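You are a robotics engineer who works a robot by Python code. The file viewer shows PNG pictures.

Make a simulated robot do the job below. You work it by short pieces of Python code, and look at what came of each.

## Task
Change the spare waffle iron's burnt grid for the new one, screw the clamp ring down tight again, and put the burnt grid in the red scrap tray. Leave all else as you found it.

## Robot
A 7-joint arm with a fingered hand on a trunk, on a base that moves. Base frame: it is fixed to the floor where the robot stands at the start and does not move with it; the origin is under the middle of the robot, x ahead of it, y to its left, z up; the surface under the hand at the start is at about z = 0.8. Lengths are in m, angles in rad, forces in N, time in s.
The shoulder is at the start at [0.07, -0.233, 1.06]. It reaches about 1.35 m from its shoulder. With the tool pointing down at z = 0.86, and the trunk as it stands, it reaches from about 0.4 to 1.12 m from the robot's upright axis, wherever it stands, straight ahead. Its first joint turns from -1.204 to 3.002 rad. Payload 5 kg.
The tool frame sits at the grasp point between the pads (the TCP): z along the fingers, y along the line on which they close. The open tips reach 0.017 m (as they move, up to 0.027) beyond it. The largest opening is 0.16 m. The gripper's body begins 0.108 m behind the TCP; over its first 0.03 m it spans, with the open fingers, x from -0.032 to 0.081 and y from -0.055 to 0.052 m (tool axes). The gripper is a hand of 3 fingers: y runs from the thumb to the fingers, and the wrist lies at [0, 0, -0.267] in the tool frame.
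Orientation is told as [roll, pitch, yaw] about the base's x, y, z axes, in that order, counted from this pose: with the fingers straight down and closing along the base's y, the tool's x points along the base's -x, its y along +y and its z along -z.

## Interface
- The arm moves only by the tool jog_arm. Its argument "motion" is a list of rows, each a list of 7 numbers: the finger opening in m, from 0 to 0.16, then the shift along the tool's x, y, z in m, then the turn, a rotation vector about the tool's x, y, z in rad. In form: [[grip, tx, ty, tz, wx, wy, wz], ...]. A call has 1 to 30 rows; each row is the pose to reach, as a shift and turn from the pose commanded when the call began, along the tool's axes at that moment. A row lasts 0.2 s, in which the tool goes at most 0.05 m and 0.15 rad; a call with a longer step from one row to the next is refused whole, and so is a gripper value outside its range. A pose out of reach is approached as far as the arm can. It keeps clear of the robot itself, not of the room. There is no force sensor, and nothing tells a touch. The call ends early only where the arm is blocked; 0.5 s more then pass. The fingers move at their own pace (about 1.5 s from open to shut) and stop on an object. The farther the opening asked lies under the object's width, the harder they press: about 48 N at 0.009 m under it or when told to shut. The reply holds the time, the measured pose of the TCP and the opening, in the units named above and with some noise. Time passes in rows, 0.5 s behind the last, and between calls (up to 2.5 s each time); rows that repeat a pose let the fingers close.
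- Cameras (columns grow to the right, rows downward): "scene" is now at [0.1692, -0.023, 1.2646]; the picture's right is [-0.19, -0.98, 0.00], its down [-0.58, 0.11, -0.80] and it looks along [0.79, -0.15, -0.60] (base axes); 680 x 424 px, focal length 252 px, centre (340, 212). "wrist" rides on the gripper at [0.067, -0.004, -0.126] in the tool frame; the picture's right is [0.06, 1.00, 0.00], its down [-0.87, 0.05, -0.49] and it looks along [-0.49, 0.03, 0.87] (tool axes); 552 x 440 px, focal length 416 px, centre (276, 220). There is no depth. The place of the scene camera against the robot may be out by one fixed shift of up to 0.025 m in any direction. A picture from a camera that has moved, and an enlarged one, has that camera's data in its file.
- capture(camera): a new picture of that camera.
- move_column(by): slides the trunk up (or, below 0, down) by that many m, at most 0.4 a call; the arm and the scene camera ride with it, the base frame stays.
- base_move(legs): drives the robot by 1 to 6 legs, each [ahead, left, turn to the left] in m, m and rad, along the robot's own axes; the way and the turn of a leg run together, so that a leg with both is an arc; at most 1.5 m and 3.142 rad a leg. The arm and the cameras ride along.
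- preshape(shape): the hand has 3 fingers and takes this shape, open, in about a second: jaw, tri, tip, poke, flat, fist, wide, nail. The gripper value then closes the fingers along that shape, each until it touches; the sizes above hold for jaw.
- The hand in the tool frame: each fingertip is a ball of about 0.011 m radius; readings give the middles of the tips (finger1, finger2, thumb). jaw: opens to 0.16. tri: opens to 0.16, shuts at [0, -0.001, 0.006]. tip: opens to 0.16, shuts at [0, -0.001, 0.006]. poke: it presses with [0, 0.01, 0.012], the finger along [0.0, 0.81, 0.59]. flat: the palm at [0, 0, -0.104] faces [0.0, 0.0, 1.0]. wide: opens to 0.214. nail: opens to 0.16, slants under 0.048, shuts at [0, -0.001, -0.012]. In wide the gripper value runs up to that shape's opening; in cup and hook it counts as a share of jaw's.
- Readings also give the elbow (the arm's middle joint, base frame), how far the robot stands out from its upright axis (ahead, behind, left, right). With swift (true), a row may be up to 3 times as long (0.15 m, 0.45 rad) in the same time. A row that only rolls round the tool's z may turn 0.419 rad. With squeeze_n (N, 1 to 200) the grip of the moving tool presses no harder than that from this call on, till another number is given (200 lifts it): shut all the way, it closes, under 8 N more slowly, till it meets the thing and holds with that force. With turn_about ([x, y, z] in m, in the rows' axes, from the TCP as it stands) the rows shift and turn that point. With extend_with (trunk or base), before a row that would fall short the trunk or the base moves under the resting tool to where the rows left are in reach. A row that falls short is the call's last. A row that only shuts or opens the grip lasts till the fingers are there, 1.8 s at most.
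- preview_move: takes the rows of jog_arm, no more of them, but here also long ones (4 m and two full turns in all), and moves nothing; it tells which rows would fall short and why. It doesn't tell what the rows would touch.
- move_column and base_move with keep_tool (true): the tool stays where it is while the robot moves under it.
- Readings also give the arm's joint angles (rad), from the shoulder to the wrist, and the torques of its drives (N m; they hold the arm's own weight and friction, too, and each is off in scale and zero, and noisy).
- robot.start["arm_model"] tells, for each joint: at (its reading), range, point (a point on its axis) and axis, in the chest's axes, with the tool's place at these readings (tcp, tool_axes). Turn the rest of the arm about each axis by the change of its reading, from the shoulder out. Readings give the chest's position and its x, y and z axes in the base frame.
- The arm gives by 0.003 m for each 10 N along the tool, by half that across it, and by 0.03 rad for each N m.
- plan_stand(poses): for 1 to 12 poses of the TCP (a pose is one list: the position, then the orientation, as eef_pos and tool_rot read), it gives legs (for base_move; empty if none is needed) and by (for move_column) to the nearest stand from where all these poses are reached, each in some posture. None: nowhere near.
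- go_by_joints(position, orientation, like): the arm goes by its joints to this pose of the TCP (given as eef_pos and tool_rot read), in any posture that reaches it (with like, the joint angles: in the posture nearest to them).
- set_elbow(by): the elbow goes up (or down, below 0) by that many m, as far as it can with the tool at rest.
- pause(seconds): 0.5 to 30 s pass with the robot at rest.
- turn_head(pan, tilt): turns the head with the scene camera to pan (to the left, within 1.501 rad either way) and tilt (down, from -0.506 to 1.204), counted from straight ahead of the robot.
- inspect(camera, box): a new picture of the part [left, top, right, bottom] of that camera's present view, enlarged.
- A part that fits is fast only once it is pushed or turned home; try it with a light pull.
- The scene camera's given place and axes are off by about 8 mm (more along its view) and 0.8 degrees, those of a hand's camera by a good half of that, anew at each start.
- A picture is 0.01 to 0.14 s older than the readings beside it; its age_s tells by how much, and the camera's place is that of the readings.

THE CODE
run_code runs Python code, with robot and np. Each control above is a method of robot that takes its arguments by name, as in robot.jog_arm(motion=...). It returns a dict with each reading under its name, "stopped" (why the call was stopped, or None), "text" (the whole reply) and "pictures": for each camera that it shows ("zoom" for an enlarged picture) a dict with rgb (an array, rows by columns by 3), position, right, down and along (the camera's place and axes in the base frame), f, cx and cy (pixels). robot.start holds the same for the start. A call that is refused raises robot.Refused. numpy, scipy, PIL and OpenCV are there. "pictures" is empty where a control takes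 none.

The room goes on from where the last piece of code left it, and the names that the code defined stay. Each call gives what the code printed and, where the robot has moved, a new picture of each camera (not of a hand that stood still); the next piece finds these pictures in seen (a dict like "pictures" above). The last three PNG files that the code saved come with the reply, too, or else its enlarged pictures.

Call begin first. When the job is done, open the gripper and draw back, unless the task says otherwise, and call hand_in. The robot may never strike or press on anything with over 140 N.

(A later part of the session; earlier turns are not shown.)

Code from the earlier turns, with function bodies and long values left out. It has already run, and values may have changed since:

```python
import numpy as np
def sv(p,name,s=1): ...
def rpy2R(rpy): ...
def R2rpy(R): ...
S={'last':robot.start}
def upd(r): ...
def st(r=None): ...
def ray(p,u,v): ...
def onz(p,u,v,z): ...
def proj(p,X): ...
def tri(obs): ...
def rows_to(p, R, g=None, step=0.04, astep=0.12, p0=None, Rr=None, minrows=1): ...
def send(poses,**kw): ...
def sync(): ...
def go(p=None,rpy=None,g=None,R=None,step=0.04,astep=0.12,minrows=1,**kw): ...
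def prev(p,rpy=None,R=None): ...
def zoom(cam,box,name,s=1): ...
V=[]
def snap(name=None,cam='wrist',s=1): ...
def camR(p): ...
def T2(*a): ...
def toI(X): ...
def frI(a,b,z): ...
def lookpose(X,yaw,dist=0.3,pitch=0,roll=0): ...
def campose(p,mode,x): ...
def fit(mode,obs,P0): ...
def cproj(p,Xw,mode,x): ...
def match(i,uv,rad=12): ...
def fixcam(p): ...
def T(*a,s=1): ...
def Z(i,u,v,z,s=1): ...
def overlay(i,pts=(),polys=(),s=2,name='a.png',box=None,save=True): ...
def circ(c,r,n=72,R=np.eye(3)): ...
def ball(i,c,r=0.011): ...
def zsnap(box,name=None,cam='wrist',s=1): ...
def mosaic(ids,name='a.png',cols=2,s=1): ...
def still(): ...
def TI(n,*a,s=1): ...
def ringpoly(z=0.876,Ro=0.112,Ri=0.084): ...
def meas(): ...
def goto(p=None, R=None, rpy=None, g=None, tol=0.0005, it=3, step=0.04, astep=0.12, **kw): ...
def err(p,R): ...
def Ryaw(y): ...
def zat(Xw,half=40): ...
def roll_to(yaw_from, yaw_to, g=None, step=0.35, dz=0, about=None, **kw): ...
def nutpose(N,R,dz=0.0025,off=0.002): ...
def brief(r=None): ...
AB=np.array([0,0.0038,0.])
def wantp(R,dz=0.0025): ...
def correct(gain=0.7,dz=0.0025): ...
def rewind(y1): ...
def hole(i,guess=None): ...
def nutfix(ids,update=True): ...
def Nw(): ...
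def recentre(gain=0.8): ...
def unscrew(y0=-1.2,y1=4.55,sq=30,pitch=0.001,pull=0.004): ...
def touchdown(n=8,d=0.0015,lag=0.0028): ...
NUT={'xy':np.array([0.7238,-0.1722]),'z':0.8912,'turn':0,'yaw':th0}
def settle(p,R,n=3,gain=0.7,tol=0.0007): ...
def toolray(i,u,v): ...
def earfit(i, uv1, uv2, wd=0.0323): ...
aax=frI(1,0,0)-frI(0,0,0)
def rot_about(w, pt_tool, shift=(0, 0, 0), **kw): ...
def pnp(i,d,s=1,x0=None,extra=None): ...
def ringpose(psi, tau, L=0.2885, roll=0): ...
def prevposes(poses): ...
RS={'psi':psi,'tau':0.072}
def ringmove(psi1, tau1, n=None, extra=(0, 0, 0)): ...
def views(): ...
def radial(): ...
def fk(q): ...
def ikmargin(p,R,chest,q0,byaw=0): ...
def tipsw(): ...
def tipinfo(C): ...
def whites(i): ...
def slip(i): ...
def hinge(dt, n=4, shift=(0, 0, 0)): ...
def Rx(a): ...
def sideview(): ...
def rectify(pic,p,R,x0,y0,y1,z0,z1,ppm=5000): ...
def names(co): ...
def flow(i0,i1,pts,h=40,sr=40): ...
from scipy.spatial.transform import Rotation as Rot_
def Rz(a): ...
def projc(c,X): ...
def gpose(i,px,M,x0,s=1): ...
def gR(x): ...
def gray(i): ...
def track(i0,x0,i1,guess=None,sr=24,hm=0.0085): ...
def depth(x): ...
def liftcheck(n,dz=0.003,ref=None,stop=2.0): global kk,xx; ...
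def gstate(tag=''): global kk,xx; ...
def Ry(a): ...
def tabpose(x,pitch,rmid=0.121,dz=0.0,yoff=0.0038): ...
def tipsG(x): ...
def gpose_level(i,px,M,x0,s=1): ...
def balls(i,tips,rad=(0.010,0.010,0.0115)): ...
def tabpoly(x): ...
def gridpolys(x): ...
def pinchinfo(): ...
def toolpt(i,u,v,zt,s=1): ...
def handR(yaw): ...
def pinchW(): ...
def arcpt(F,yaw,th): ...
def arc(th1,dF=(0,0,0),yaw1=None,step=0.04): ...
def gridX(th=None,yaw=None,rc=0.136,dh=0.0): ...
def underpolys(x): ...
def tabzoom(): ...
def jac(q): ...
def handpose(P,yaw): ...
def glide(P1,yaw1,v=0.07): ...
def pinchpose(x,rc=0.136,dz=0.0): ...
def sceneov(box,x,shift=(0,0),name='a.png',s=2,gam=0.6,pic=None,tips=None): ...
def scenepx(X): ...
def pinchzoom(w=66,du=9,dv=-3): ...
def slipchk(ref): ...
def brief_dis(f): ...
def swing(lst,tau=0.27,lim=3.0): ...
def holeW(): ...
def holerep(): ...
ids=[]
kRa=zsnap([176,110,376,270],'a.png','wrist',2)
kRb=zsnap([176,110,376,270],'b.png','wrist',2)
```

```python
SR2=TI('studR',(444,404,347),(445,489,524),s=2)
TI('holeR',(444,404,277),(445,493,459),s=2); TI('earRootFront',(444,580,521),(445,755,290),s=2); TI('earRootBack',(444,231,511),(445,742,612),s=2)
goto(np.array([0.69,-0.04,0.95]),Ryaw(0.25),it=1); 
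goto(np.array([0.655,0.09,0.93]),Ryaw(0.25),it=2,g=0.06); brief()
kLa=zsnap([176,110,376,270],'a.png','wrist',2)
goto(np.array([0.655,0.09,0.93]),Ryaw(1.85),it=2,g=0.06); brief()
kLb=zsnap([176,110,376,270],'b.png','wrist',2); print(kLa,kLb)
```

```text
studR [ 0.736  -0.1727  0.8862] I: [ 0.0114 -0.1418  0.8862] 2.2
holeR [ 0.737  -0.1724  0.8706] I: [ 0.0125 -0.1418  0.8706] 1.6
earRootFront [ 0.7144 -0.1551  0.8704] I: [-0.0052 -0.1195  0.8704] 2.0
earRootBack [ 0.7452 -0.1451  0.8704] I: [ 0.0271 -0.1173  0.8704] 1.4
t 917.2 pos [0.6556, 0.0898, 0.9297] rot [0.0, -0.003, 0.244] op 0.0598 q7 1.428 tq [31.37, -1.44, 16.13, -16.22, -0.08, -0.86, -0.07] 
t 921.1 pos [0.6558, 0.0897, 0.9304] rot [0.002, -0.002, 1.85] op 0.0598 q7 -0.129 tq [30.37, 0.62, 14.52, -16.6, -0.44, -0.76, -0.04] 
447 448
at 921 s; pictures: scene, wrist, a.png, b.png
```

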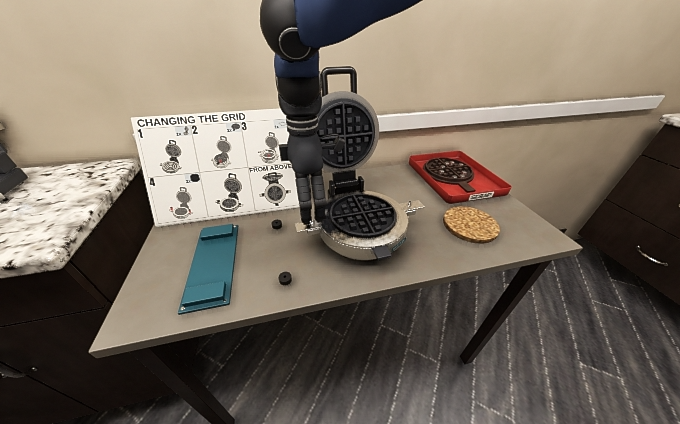

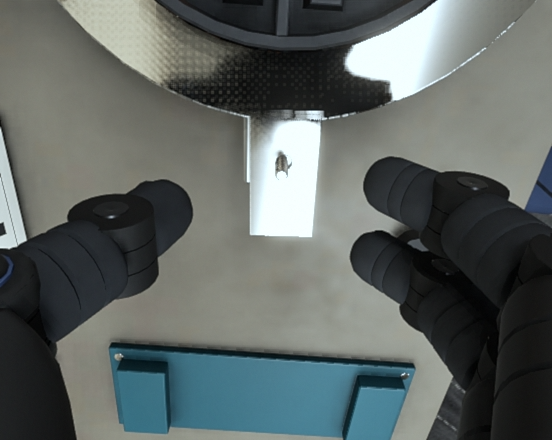

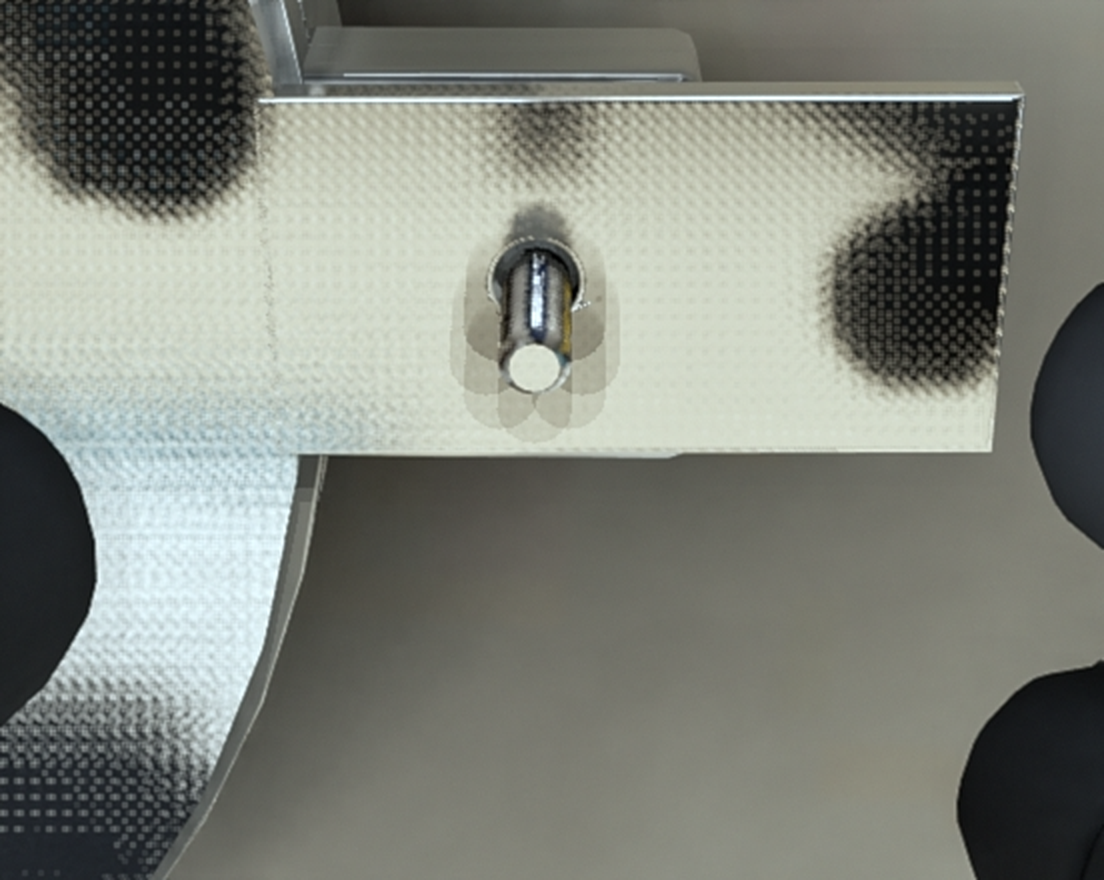

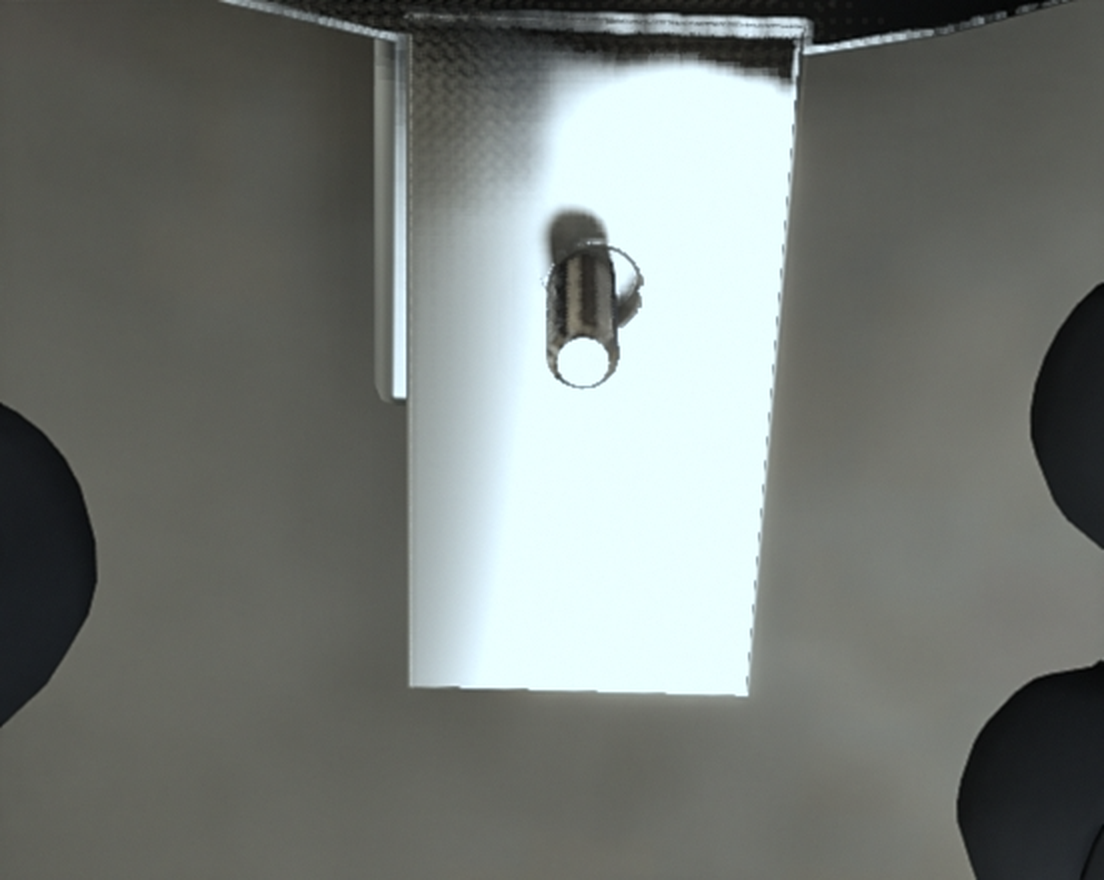

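```python
SL2=TI('studL',(447,534,368),(448,583,362),s=2); TI('holeL',(447,536,281),(448,593,286),s=2)
d_=SL2-SR2; print('span',np.linalg.norm(d_[:2]),'yaw',np.arctan2(d_[1],d_[0])-np.pi/2,'centre shift',((SL2+SR2)/2)[:2]-np.array([0.6906,-0.03785]))
for f_ in [roll_to,wantp,correct,recentre,rewind,unscrew,nutfix,zat]: brief_dis(f_)
print(NUT,AB)
```

```text
studL [0.6542 0.0874 0.8877] I: [-0.0044  0.1304  0.8877] 2.0
holeL [0.6533 0.0871 0.8707] I: [-0.0054  0.1303  0.8707] 2.1
span 0.27265958629763964 yaw 0.3047008205205126 centre shift [ 0.0045 -0.0048]
roll_to : int np ceil abs yaw_to, yaw_from - C1 step / C1 C1 =>n, g; to L1 S 'g' BINARY_SUBSCR to L2 g =>g; B0 =>poses; range 1 n 1 + C2 GET_ITER to L5 =>k; S 'R' BINARY_SUBSCR Rot from_rotvec 0 0 yaw_to, yaw_from - UNARY_NEGATIVE k * n / B3 C1 as_matrix C0 @ =>Rk; S 'p' BINARY_SUBSCR 0 0 dz, k * n / B3 + =>pk; about to L4 pk S 'R' BINARY_SUBSCR about @ + Rk, about @ - =>pk; poses append pk, Rk g B3 C1 to L3 END_FOR send poses B1 B0 kw DICT_MERGE C1 RETURN_VALUE
wantp : np r_ NUT 'xy' BINARY_SUBSCR NUT 'z' BINARY_SUBSCR dz + B2 BINARY_SUBSCR R AB @ - RETURN_VALUE
correct : meas C0 UNPACK_SEQUENCE =>pm, Rm; wantp Rm, dz C2 pm - =>e; np linalg norm e C1 0.0007 bool(>) to L1 go S 'p' BINARY_SUBSCR gain, e * + C1 meas C0 UNPACK_SEQUENCE =>pm, Rm; wantp Rm, dz C2 pm - round 4 C1 RETURN_VALUE
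recentre : meas C0 UNPACK_SEQUENCE =>pm, Rm; np r_ NUT 'xy' BINARY_SUBSCR pm, Rm AB @ + None 2 BINARY_SLICE - 0 B2 BINARY_SUBSCR =>e; np linalg norm e C1 0.0008 bool(>) to L1 go S 'p' BINARY_SUBSCR gain, e * + C1 None None
rewind : go 0.044 2 ('g', 'minrows') C2 roll_to NUT 'yaw' BINARY_SUBSCR y1 AB 0.3 ('about', 'step') C4 =>r, y1; NUT 'yaw' =>; r RETURN_VALUE
unscrew : rewind y0 C1 =>r; r 'stopped' BINARY_SUBSCR TO_BOOL to L1 'stop' correct C0 =>e; go 0.0 sq ('g', 'squeeze_n') C2 =>r; go 1 ('minrows',) C1 =>r, r; 'opening' BINARY_SUBSCR =>op; meas C0 0 BINARY_SUBSCR 2 BINARY_SUBSCR =>z0; np linspace y0, y1 4 C3 =>ys; zip ys None -1 BINARY_SLICE ys 1 None BINARY_SLICE C2 GET_ITER to L4 UNPACK_SEQUENCE =>a, b; pitch, b a - * 2 / np pi / =>dz; roll_to a, b AB 0.25 dz ('about', 'step', 'dz') C5 =>r, b; NUT 'yaw' =>; NUT 'z' COPY COPY BINARY_SUBSCR dz += SWAP SWAP =>; NUT 'turn' COPY COPY BINARY_SUBSCR b, a - += SWAP SWAP =>; r 'stopped' BINARY_SUBSCR TO_BOOL to L3 'stop' recentre C0 to L2 END_FOR meas C0 UNPACK_SEQUENCE =>pm, Rm; pm 2 BINARY_SUBSCR =>z1, pm; Rm AB @ + None 2 BINARY_SLICE =>xy; zat Nw C0 60 C2 =>i0; go S 'p' BINARY_SUBSCR 0 0 pull B3 + 3 ('minrows',) C2 meas C0 0 BINARY_SUBSCR 2 BINARY_SUBSCR =>z2; zat Nw C0 60 C2 =>i; i0 i B2 GET_ITER k SWAP B0 SWAP GET_ITER to L6 =>k; onz fixcam V k BINARY_SUBSCR C1 B1 hole k C1 0 BINARY_SUBSCR LIST_EXTEND NUT 'z' BINARY_SUBSCR LIST_APPEND C6 C0 LIST_APPEND to L5 END_FOR SWAP =>k; UNPACK_SEQUENCE =>h0; =>h1; print 'turns %.2f' NUT 'turn' BINARY_SUBSCR 2 / np pi / % 'e' e 'op' op 'z' z0, z1 z2 'xy' xy round 4 C1 'q7' r 'joint angles' BINARY_SUBSCR 6 BINARY_SUBSCR 'img' i 'hole' h0 None 2 BINARY_SLICE round 4 C1 h1 None 2 BINARY_SLICE round 4 C1 C18 z2 z1 - 0.002 bool(>) to L7 'free' go S 'p' BINARY_SUBSCR 0 0 pull B3 - 2 ('minrows',)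 C2 i RETURN_VALUE SWAP SWAP =>k; RERAISE
nutfix : ids GET_ITER i SWAP B0 SWAP GET_ITER to L2 =>i; hole i C1 LIST_APPEND to L1 END_FOR =>hs; =>i; T zip ids, hs C2 GET_ITER i h SWAP B0 SWAP GET_ITER to L4 UNPACK_SEQUENCE =>i, h; i B1 tuple h 0 BINARY_SUBSCR C1 + LIST_APPEND to L3 END_FOR SWAP =>h; =>i; C0 UNPACK_SEQUENCE =>Xw, res; print 'nut' Xw 'pred' NUT 'xy' BINARY_SUBSCR round NUT 'z' BINARY_SUBSCR 4 C2 'res' np abs res C1 max C0 'sc' hs GET_ITER h SWAP B0 SWAP GET_ITER to L6 =>h; round float h 1 BINARY_SUBSCR C1 2 C2 LIST_APPEND to L5 END_FOR SWAP =>h; C9 update TO_BOOL to L7 Xw None 2 BINARY_SLICE copy C0 NUT 'xy' =>; float Xw 2 BINARY_SUBSCR C1 NUT 'z' =>; Xw RETURN_VALUE SWAP SWAP =>i; RERAISE SWAP SWAP =>h; =>i; RERAISE SWAP SWAP =>h; RERAISE
zat : dict V 0 BINARY_SUBSCR C1 =>p; meas C0 UNPACK_SEQUENCE p 'eef' =>; p 'Rt' =>; proj fixcam p C1 Xw C2 UNPACK_SEQUENCE =>u, v; zsnap int u, half 1.25 * - C1 int v, half - C1 int u, half 1.25 * + C1 int v, half + C1 B4 C1 RETURN_VALUE
{'xy': array([ 0.7245, -0.1695]), 'z': np.float64(0.8951454227683353), 'turn': np.float64(28.700000000000006), 'yaw': np.float64(4.2)} [0.     0.0038 0.    ]
at 921 s; pictures: none, as the robot has not moved
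```

```python
NUT.update(xy=np.array([0.5326,0.139]),z=0.8165,turn=0.0,yaw=0.3)
goto(np.array([0.55,0.135,0.93]),Ryaw(1.85),it=1,g=0.05)
goto(wantp(Ryaw(1.85),0.035),Ryaw(1.85),it=2,g=0.046); brief(); ia=zat(Nw(),60)
goto(wantp(Ryaw(0.3),0.035),Ryaw(0.3),it=2); brief(); ib=zat(Nw(),60)
nutfix([ia,ib]); mosaic([ia,ib],'a.png'); print(ia,ib,hole(ia),hole(ib))
```

```text
t 923.9 pos [0.5356, 0.1407, 0.8502] rot [-0.004, 0.002, 1.85] op 0.0464 q7 0.162 tq [28.46, 1.87, 14.07, -13.09, -0.3, -0.67, -0.1] 
t 928.0 pos [0.5346, 0.1346, 0.8525] rot [-0.004, 0.002, 0.3] op 0.0464 q7 1.679 tq [29.65, 1.11, 16.04, -12.64, -0.18, -0.75, -0.06] 
nut [0.5351 0.1392 0.8162] pred [0.5326 0.139 ] 0.8165 res 3.1 sc [0.5, 0.2]
449 450 ((np.float64(259.2322271815835), np.float64(211.55783318045837)), np.float32(0.5)) ((np.float64(274.6228007058082), np.float64(241.67560015376236)), np.float32(0.2057597))
at 928 s; pictures: scene, wrist, a.png
```

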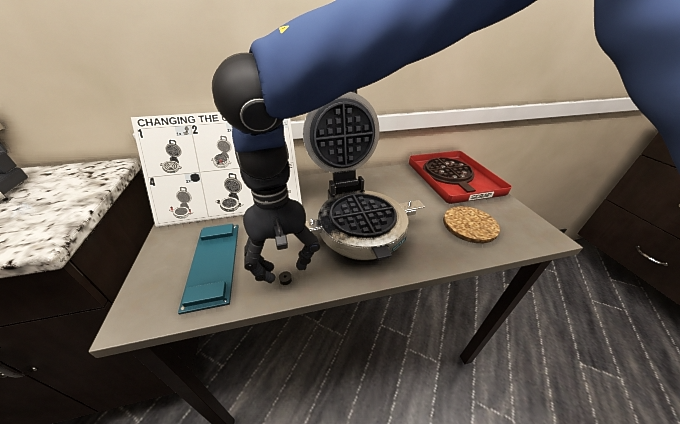

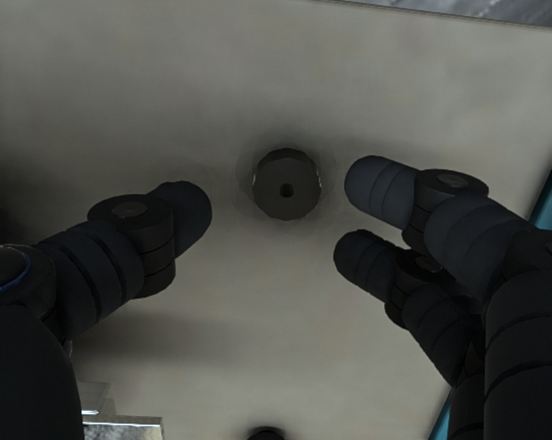

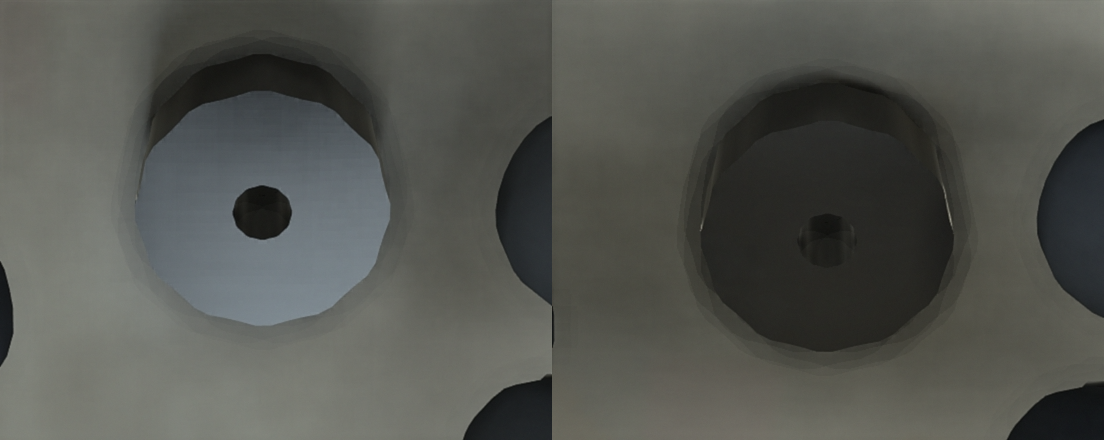

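```python
NUT.update(xy=np.array([0.5353,0.1392]),z=0.8162,yaw=1.85)
R_=Ryaw(1.85)
goto(wantp(R_,0.03),R_,it=1); goto(wantp(R_,0.0015),R_,it=3,step=0.012); settle(wantp(R_,0.0015),R_,n=2); brief()
i0=zsnap([201,190,351,310])
go(g=0.0,minrows=3,squeeze_n=30); brief(); print(S['last']['fingertips'])
i1=zsnap([201,190,351,310])
go(S['p']+np.array([0,0,0.04]),step=0.01); brief()
i2=zsnap([201,190,351,310]); mosaic([i0,i1,i2],'a.png',cols=3); print(i0,i1,i2)
```

```text
t 934.7 pos [0.5378, 0.1413, 0.8179] rot [0.002, 0.002, 1.855] op 0.0454 q7 0.15 tq [28.01, 1.68, 13.07, -10.96, -0.7, -0.49, -0.08] 
t 936.0 pos [0.538, 0.141, 0.8181] rot [-0.002, 0.002, 1.855] op 0.0181 q7 0.152 tq [27.88, 1.54, 13.94, -10.26, -0.44, -0.69, -0.04] 
[[0.0143, 0.0178, 0.0067], [-0.0149, 0.0187, 0.0056], [-0.0005, -0.0225, 0.0044]]
t 937.4 pos [0.5395, 0.1404, 0.8577] rot [-0.001, 0.002, 1.853] op 0.017 q7 0.145 tq [28.58, 1.3, 14.52, -14.11, -0.43, -0.76, -0.14] 
451 452 453
at 937 s; pictures: scene, wrist, a.png
```

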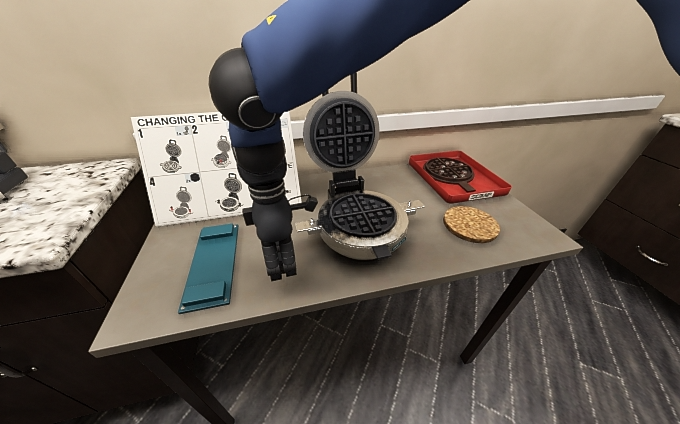

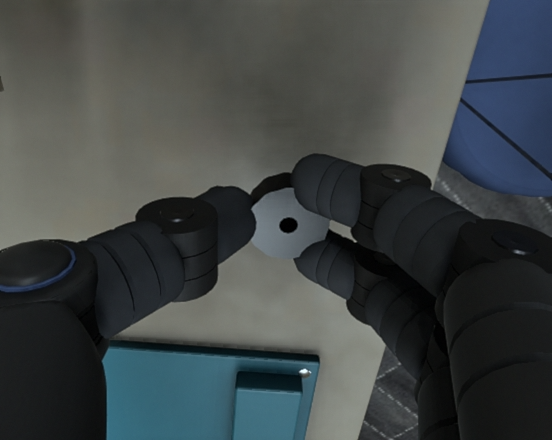

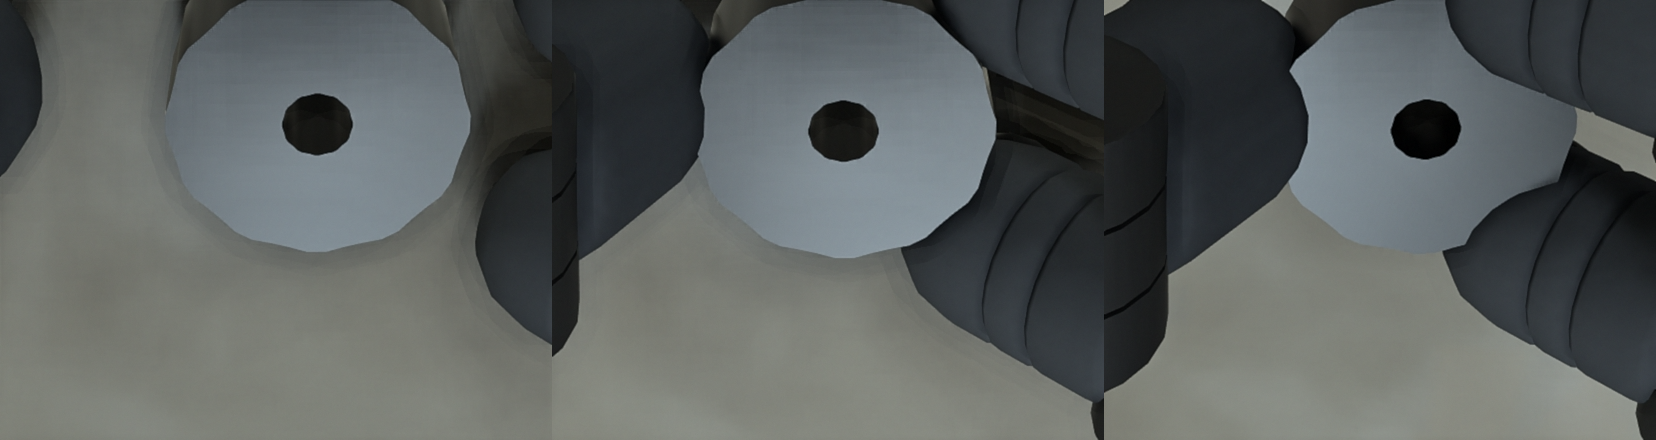

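```python
print(S['last']['fingertips']); zsnap([260,245,310,290],'c.png','scene',1)
go(S['p']+np.array([0,0,-0.0375]),step=0.008); brief()
go(g=0.030,minrows=3,squeeze_n=200); go(g=0.046,minrows=2); brief()
i0=zsnap([201,170,351,290]); h_=hole(i0); print(h_); sv(V[i0],'a.png')
print(Z(i0,*h_[0],0.8162))
```

```text
[[0.0149, 0.014, 0.0044], [-0.0147, 0.0181, 0.0067], [0.0001, -0.0181, 0.0031]]
t 938.8 pos [0.5399, 0.1398, 0.8198] rot [-0.001, 0.002, 1.855] op 0.0174 q7 0.148 tq [29.03, 1.77, 14.66, -11.81, -0.18, -0.6, -0.14] 
t 941.3 pos [0.5397, 0.14, 0.8201] rot [-0.001, 0.002, 1.855] op 0.0457 q7 0.148 tq [28.69, 1.14, 13.65, -12.66, -0.32, -0.48, 0.06] 
((np.float64(303.0108871535623), np.float64(192.67242094360154)), np.float32(0.5))
[0.53698255 0.13932362 0.8162    ]
at 941 s; pictures: scene, wrist, c.png, a.png
```

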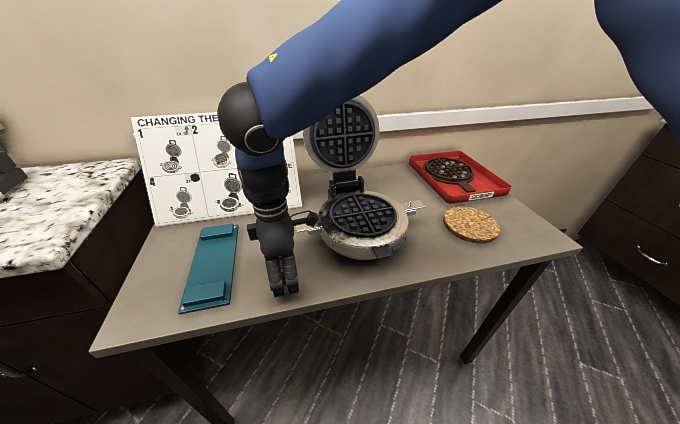

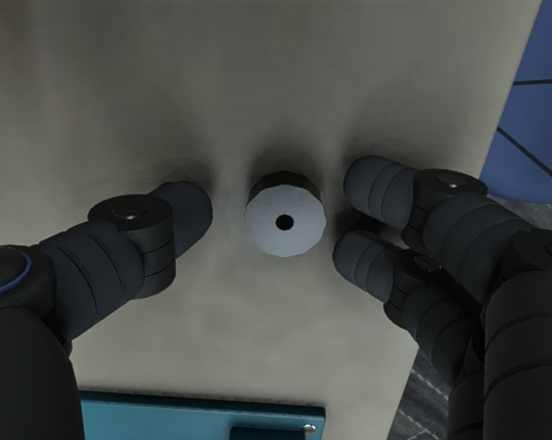

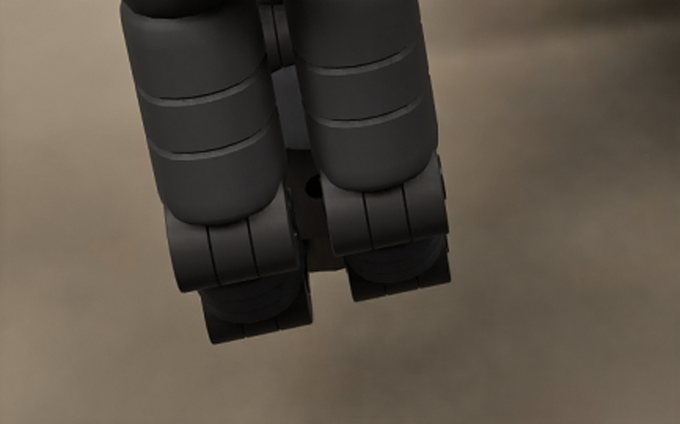

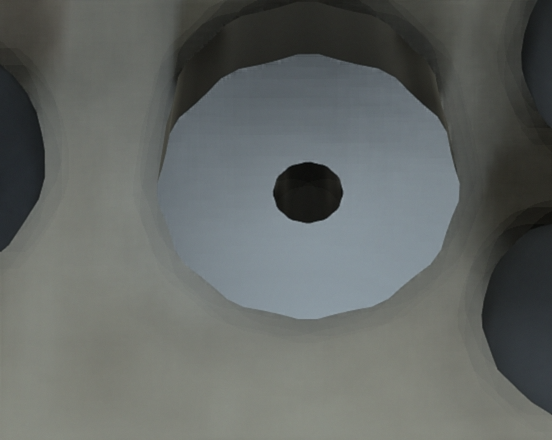

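```python
X_=Z(i0,308,192,0.8162); NUT['xy']=X_[:2].copy()
settle(wantp(R_,0.0),R_,n=3); brief(); print(tipsw()[:,2])
BX=[201,160,351,280]
i0=zsnap(BX)
go(g=0.0,minrows=3,squeeze_n=12); brief(); print(S['last']['fingertips'])
i1=zsnap(BX)
go(S['p']+np.array([0,0,0.03]),step=0.01); brief(); print(S['last']['fingertips'])
i2=zsnap(BX); mosaic([i0,i1,i2],'a.png',cols=3); print(i0,i1,i2)
```

```text
t 943.1 pos [0.5399, 0.1403, 0.8196] rot [0.007, -0.005, 1.853] op 0.0451 q7 0.141 tq [25.8, -0.42, 9.91, -9.65, -1.24, -1.0, 0.06] 
[0.81405641 0.81281556 0.8141645 ]
t 944.2 pos [0.5426, 0.14, 0.8188] rot [-0.007, -0.003, 1.855] op 0.0216 q7 0.143 tq [23.82, -1.42, 10.42, -6.27, 0.11, 0.2, -0.03] 
[[0.0149, 0.0217, 0.0067], [-0.016, 0.0211, 0.0061], [-0.0003, -0.0239, 0.0049]]
t 945.5 pos [0.5405, 0.1391, 0.8453] rot [0.002, -0.005, 1.855] op 0.0147 q7 0.141 tq [30.08, 1.41, 14.59, -13.95, -0.5, -0.5, -0.08] 
[[0.0147, 0.0185, 0.0056], [-0.0149, 0.0146, 0.0063], [-0.0001, -0.0208, 0.005]]
456 457 458
at 946 s; pictures: scene, wrist, a.png
```

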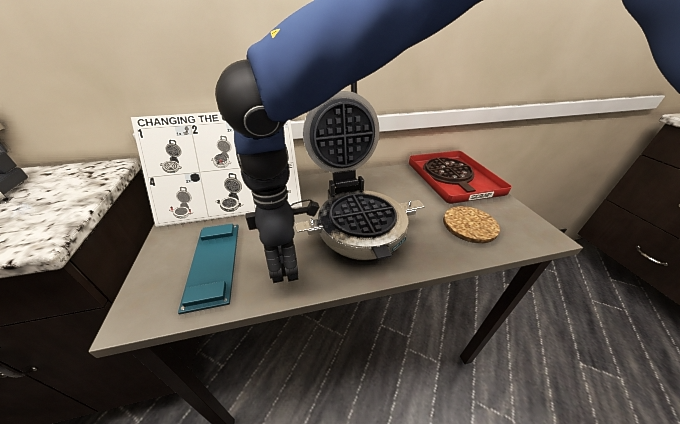

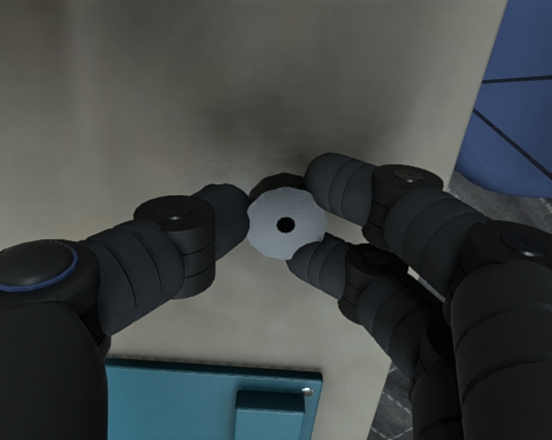

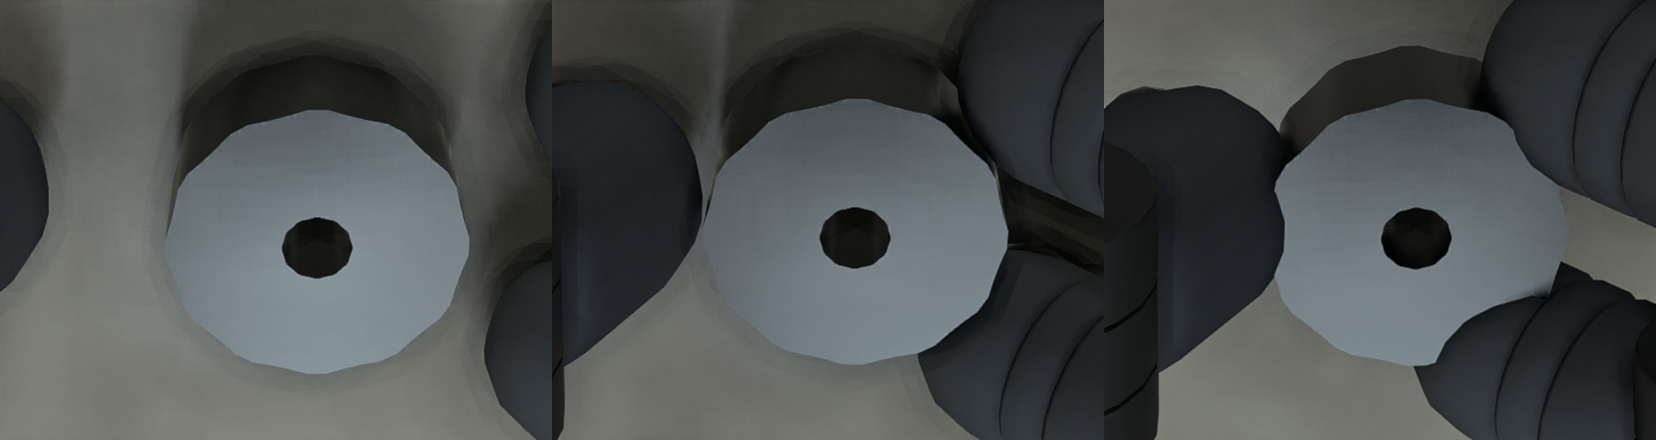

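```python
NH=toolpt(458,312,238,0.0030); print('hole in tool',NH)
def nutW(): pm,Rm=meas(); return pm+Rm@NH
go(np.array([*S['p'][:2],0.93]),step=0.025)
tg=np.array([*SL2[:2],0.935])-R_@np.array([NH[0],NH[1],0])
goto(tg,R_,it=3,step=0.025); settle(tg,R_,n=2); brief(); print(S['last']['fingertips'])
k=zsnap([201,140,351,280],'a.png','wrist',2); print(k)
```

```text
hole in tool [-0.00055366  0.00372195  0.003     ]
t 951.3 pos [0.6584, 0.0885, 0.9356] rot [0.0, -0.002, 1.849] op 0.0151 q7 -0.14 tq [31.07, -0.55, 15.46, -18.08, -0.72, -0.56, -0.07] 
[[0.0149, 0.0181, 0.0064], [-0.0149, 0.0146, 0.0063], [-0.0001, -0.0208, 0.005]]
459
at 951 s; pictures: scene, wrist, a.png
```

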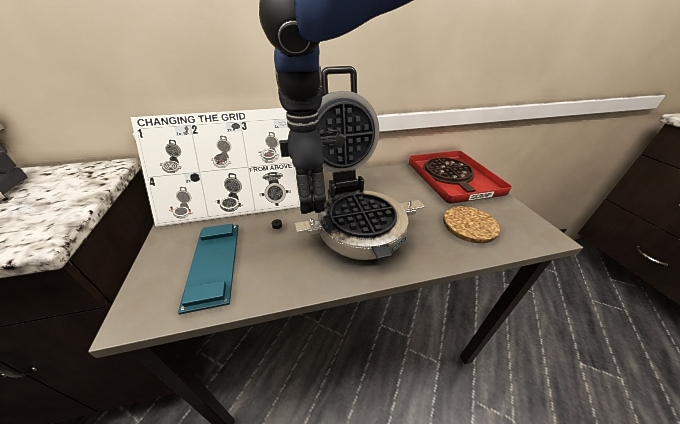

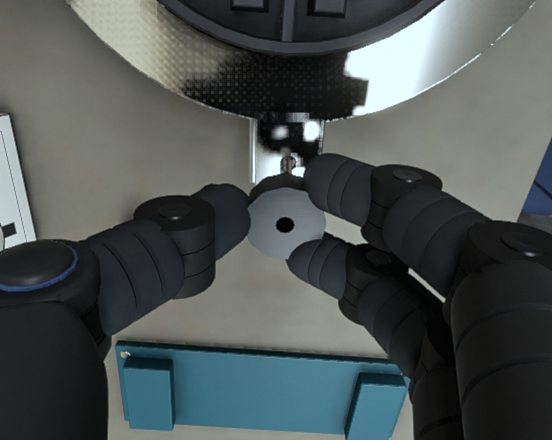

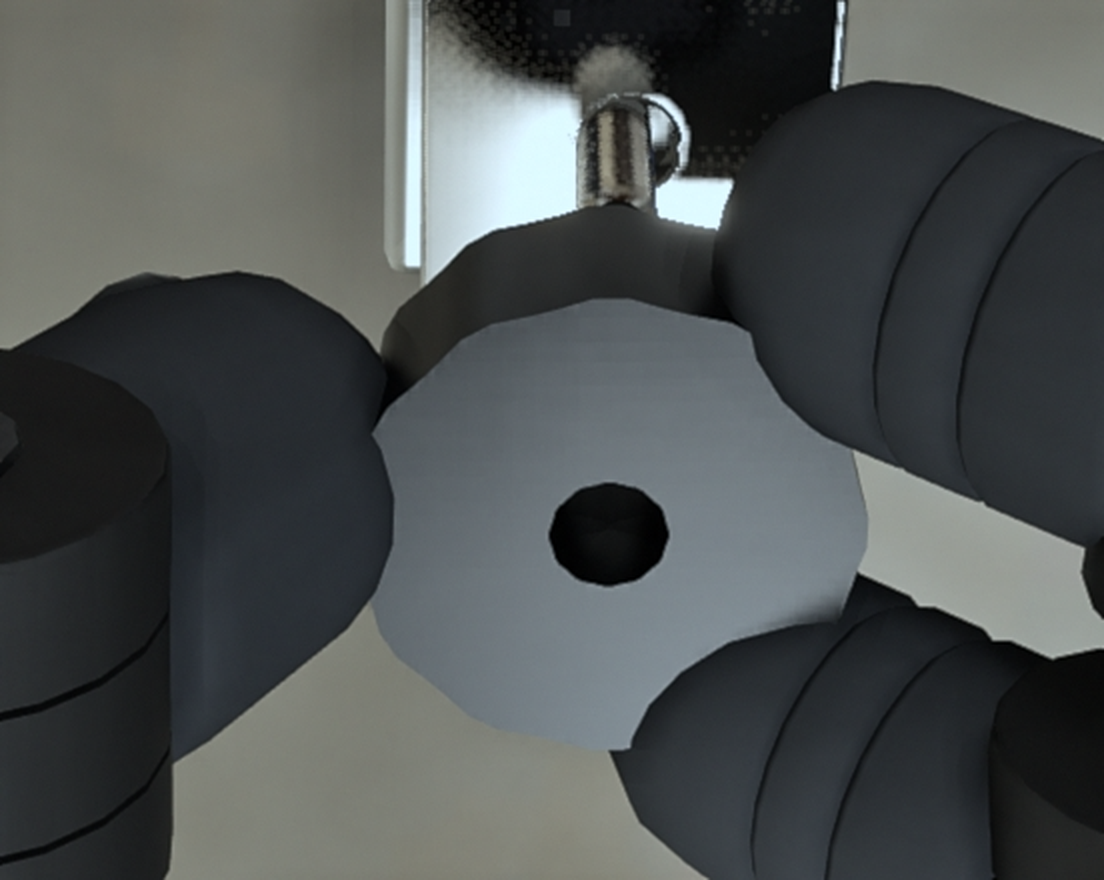

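```python
hw=Z(459,634,142,0.8707,2); print(hw, Z(448,593,286,0.8707,2), Z(448,583,362,0.8877,2))
sw=hw+(Z(448,583,362,0.8877,2)-Z(448,593,286,0.8707,2)); print('stud',sw)
NH=toolpt(459,609,534,0.0030,2); NH[1]-=0.0003; print(NH,nutW()-sw)
def servo(xy,z,n=3,tol=0.0005,gain=0.7):
    for _ in range(n):
        e=np.array([*xy,z])-nutW()
        if np.linalg.norm(e[:2])<tol and abs(e[2])<0.001: break
        go(S['p']+e*(gain if np.linalg.norm(e)<0.004 else 1),step=0.008,minrows=2)
    print('  nut-target mm',np.round((nutW()-np.array([*xy,z]))*1000,1),S['last']['joint torques'])
servo(sw[:2],0.8877+0.018+0.004,n=4)
k=zsnap([201,140,351,280],'a.png','wrist',1); zsnap([285,195,335,235],'b.png','scene',1)
```

```text
[0.65232164 0.08671192 0.8707    ] [0.65306795 0.08665125 0.8707    ] [0.65404468 0.08703884 0.8877    ]
stud [0.65329837 0.0870995  0.8877    ]
[-0.00059331  0.00314882  0.003     ] [0.0019093  0.001112   0.04490119]
  nut-target mm [-0.5 -0.3 -1.1] [31.5, 0.15, 15.7, -15.91, -0.26, -0.75, -0.01]
at 955 s; pictures: scene, wrist, a.png, b.png
```

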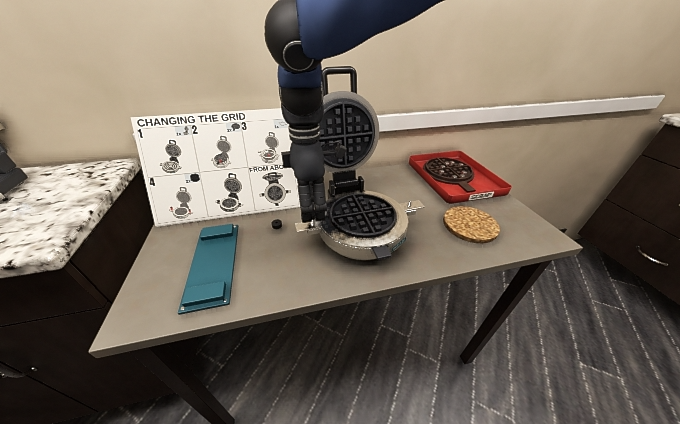

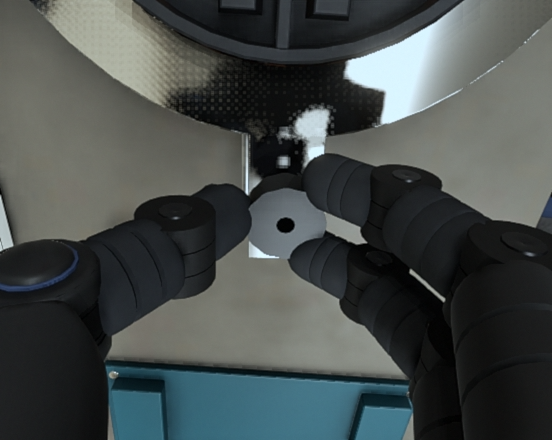

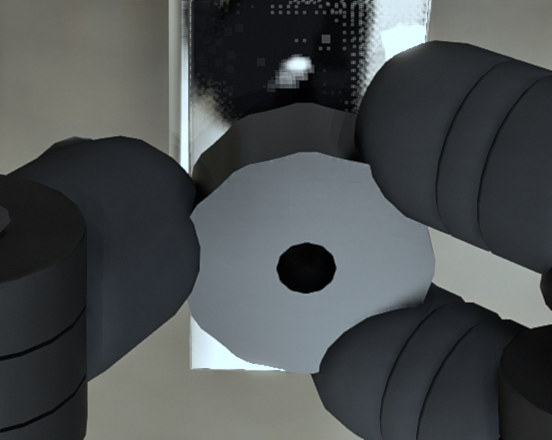

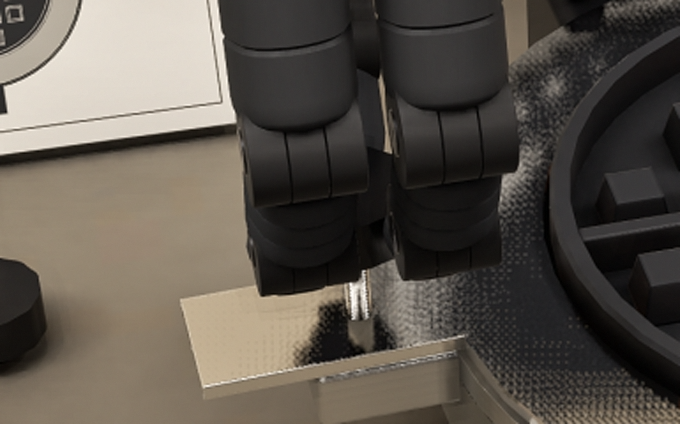

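```python
def descend(xy,n,dz=0.002,t0=None,drop=3.2):
    t0=S['last']['joint torques'][0] if t0 is None else t0
    for _ in range(n):
        e=np.array(xy)-nutW()[:2]; e=e*0.5 if np.linalg.norm(e)>0.0006 else e*0
        go(S['p']+np.array([*e,-dz])); tq=S['last']['joint torques']
        print('  ',np.round((nutW()[:2]-xy)*1000,1),round(nutW()[2],4),'cmd',round(S['p'][2]-NH[2],4),tq)
        if tq[0]<t0-drop: break
descend(sw[:2],9,t0=31.0)
k=zsnap([201,140,351,280],'a.png','wrist',1); zsnap([285,195,335,235],'b.png','scene',1)
```

```text
[-0.8  0.1] 0.9072 cmd 0.906 [31.37, 0.1, 14.85, -15.79, -0.14, -0.57, -0.05]
   [0.1 0.3] 0.9064 cmd 0.904 [31.38, 0.68, 14.34, -16.46, -0.26, -0.71, 0.02]
   [1.6 1. ] 0.9039 cmd 0.902 [31.33, -0.44, 14.57, -16.69, -0.5, -0.77, 0.01]
   [-0.7  1. ] 0.903 cmd 0.9 [30.57, 0.67, 14.62, -14.64, -0.22, -0.48, 0.07]
   [-0.8 -0.9] 0.8997 cmd 0.898 [30.64, -0.99, 14.52, -14.56, -0.59, -0.32, -0.09]
   [1.  1.2] 0.8972 cmd 0.896 [31.87, 0.31, 15.0, -16.6, -0.27, -0.61, -0.08]
   [ 0.7 -0.2] 0.8946 cmd 0.894 [32.11, 0.09, 16.19, -16.92, 0.53, -0.72, -0.11]
   [ 0.5 -0.3] 0.8941 cmd 0.892 [30.56, -0.2, 13.87, -14.72, 0.26, -0.66, -0.11]
   [-0.3 -0.3] 0.8957 cmd 0.89 [28.29, -0.95, 11.46, -11.26, -0.62, -0.32, -0.11]
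at 960 s; pictures: scene, wrist, a.png, b.png
```

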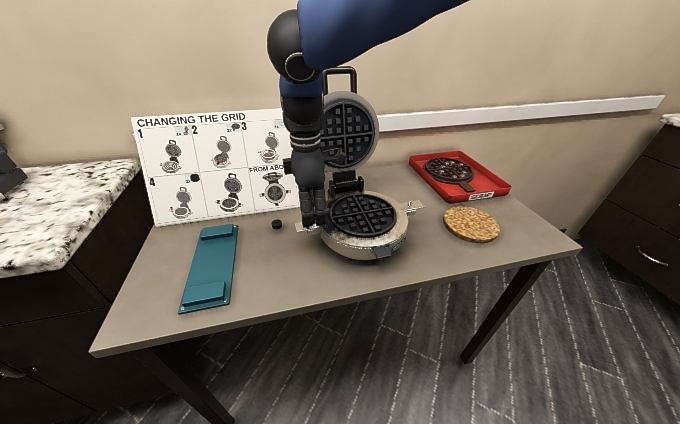

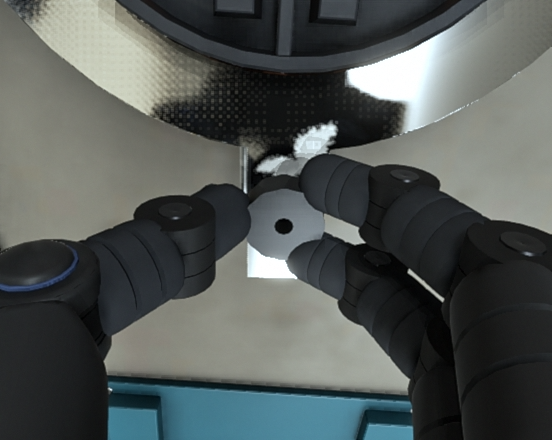

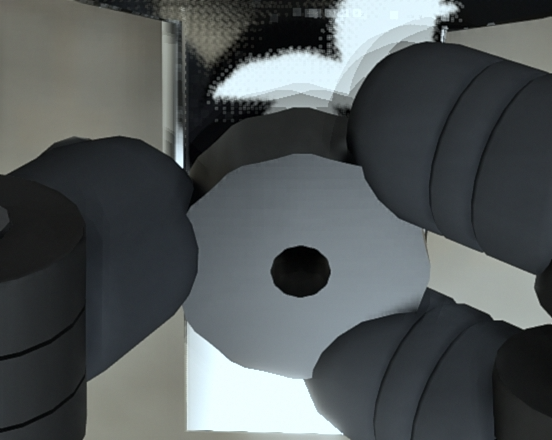

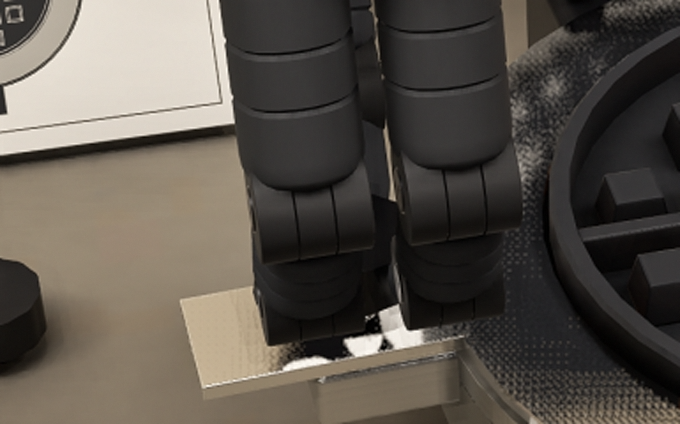

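```python
AB=np.array([-0.0003,0.0035,0.0])
NUT.update(xy=sw[:2].copy()+np.array([0.0004,0.0]),z=0.8945,turn=0.0,yaw=1.85)
go(S['p']+np.array([0,0,0.001]),g=0.0,squeeze_n=20)
def turn(y1,seg=1.0,step=0.25,pitch=0.001,verbose=True):
    y0=NUT['yaw']; n=int(np.ceil(abs(y1-y0)/seg)); ys=np.linspace(y0,y1,n+1); out=[]
    for a_,b_ in zip(ys[:-1],ys[1:]):
        dz=pitch*(b_-a_)/2/np.pi
        r=roll_to(a_,b_,about=AB,step=step,dz=dz); NUT['yaw']=b_; NUT['z']+=dz; NUT['turn']+=a_-b_
        pm,Rm=meas(); lag=Rot_.from_matrix(Rm@S['R'].T).as_rotvec()[2]; tq=r['joint torques']
        out.append((round(b_,2),round(lag,3),tq[6],tq[0],round(pm[2],4),r['opening']))
        if verbose: print('   yaw %.2f lag %.3f j7 %.2f j1 %.1f j5 %.1f j6 %.1f z %.4f op %.4f'%(b_,lag,tq[6],tq[0],tq[4],tq[5],pm[2],r['opening']),np.round(((pm+Rm@AB)[:2]-NUT['xy'])*1000,1),r['stopped'] or '')
        if r['stopped'] or abs(tq[6])>1.2: break
        recentre()
    return out
turn(-1.2)
i0=zsnap([201,140,351,280]); z0=meas()[0][2]
for _ in range(3): go(S['p']+np.array([0,0,0.003])); brief()
i1=zsnap([201,140,351,280]); mosaic([i0,i1],'a.png')
```

```text
yaw 1.09 lag 0.001 j7 -0.03 j1 29.4 j5 -0.1 j6 -0.1 z 0.8974 op 0.0143 [0.4 0.9] 
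   yaw 0.33 lag 0.001 j7 -0.30 j1 28.9 j5 -1.8 j6 0.5 z 0.8977 op 0.0142 [-0.  -0.1] 
   yaw -0.44 lag 0.000 j7 -0.16 j1 29.4 j5 -0.6 j6 0.5 z 0.8961 op 0.0152 [-1.2 -0.3] 
   yaw -1.20 lag -0.000 j7 -0.10 j1 31.0 j5 -2.6 j6 -0.2 z 0.8968 op 0.0153 [-1.   0.5] 
t 966.3 pos [0.6494, 0.0866, 0.8972] rot [0.002, 0.003, -1.196] op 0.0152 q7 2.878 tq [33.7, -0.06, 16.57, -14.06, -2.59, -0.39, -0.11] 
t 966.7 pos [0.6501, 0.0866, 0.898] rot [0.0, 0.003, -1.196] op 0.0151 q7 2.876 tq [37.15, 1.78, 18.38, -14.23, -2.68, -0.62, 0.0] 
t 967.3 pos [0.6497, 0.0859, 0.8981] rot [-0.001, 0.002, -1.199] op 0.0147 q7 2.875 tq [39.93, 3.28, 20.65, -18.32, -3.19, -0.87, 0.06]
at 967 s; pictures: scene, wrist, a.png
```

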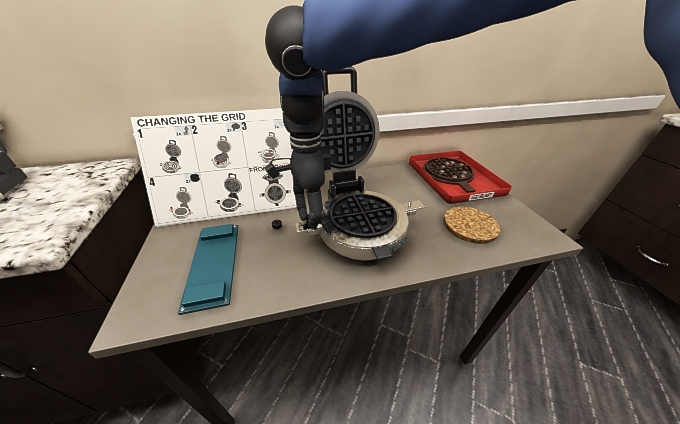

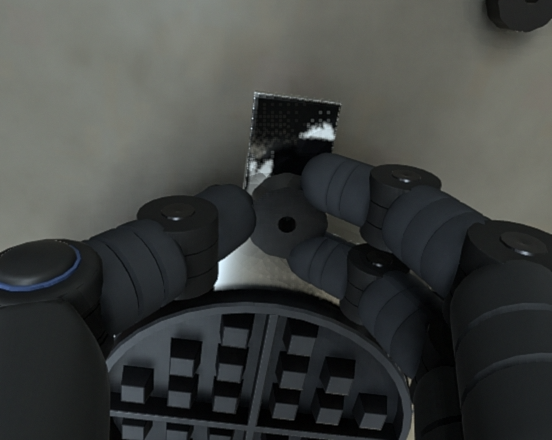

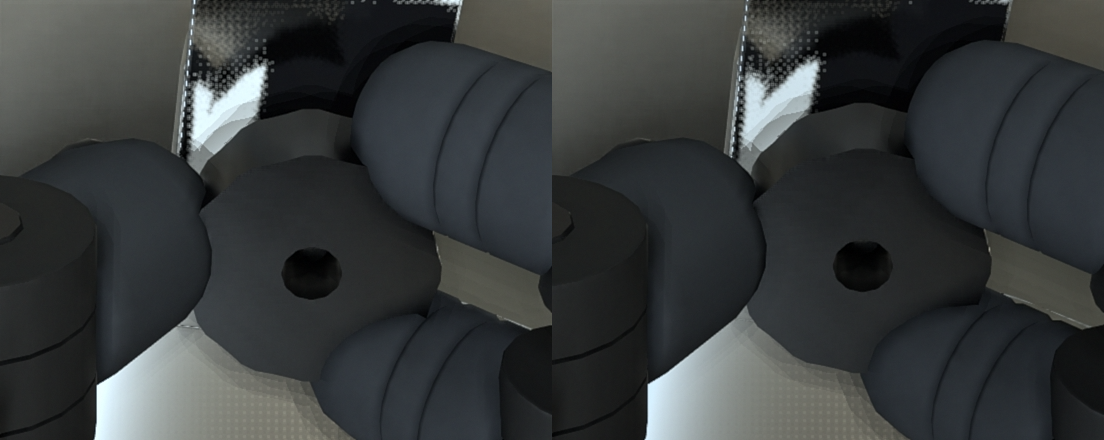

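```python
def sideF():
    r=S['last']; J=jac(np.array(r['joint angles'])); tq=np.array(r['joint torques'])
    return np.linalg.solve(J[4:6,:2],tq[4:6]-np.array([-0.33,-0.65]))
def recentre(lim=2.5,n=1):
    for _ in range(n):
        F=sideF()
        if np.linalg.norm(F)<lim: break
        go(S['p']-np.array([*F,0])*0.00016)
    return sideF()
go(S['p']+np.array([0,0,-0.0065])); brief()
print(recentre(n=3)); pm,Rm=meas(); print((pm+Rm@AB)[:2],NUT['xy'],pm[2])
NUT['xy']=(pm+Rm@AB)[:2].copy(); NUT['z']=0.8935
def cycle(y0=4.5,y1=-1.2,sq=25,dz=0.0025):
    go(g=0.044,minrows=2,squeeze_n=200)
    r=roll_to(NUT['yaw'],y0,about=AB,step=0.35); NUT['yaw']=y0
    assert not r['stopped'],r['stopped']
    correct(dz=dz); e=correct(dz=dz)
    go(g=0.0,minrows=2,squeeze_n=sq); F=recentre(n=2); print(' grip err',e,'F',np.round(F,1),'op',S['last']['opening'],'z',S['last']['eef_pos'][2])
    o=turn(y1,seg=0.97); print(' turns %.2f'%(NUT['turn']/2/np.pi)); return o
cycle(); i0=zsnap([201,140,351,280],'a.png')
```

```text
t 967.9 pos [0.6503, 0.0857, 0.8971] rot [0.0, 0.002, -1.199] op 0.0147 q7 2.876 tq [33.59, 0.58, 15.24, -14.91, -2.77, -0.79, -0.03] 
[-0.12018748 -0.63400634]
[0.65357084 0.08698864] [0.65369837 0.0870995 ] 0.8967
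 grip err [ 0.001  -0.0025 -0.0007] F [-0.6  1. ] op 0.017 z 0.8962
   yaw 3.55 lag -0.003 j7 0.02 j1 30.6 j5 0.3 j6 0.2 z 0.8956 op 0.0155 [-0.3  0.6] 
   yaw 2.60 lag 0.001 j7 -0.19 j1 33.2 j5 0.6 j6 0.1 z 0.8956 op 0.0153 [1.3 1.1] 
   yaw 1.65 lag -0.001 j7 -0.23 j1 33.0 j5 0.9 j6 -0.6 z 0.8955 op 0.0150 [1.4 0.3] 
   yaw 0.70 lag -0.001 j7 -0.08 j1 34.3 j5 1.2 j6 -0.7 z 0.8956 op 0.0150 [2. 1.] 
   yaw -0.25 lag 0.004 j7 0.04 j1 33.3 j5 0.9 j6 -1.3 z 0.8959 op 0.0151 [-0.7 -0.3] 
   yaw -1.20 lag 0.001 j7 -0.06 j1 32.6 j5 -1.3 j6 -0.5 z 0.8954 op 0.0151 [-0.1  0.8] 
 turns 1.39
at 987 s; pictures: scene, wrist, a.png
```

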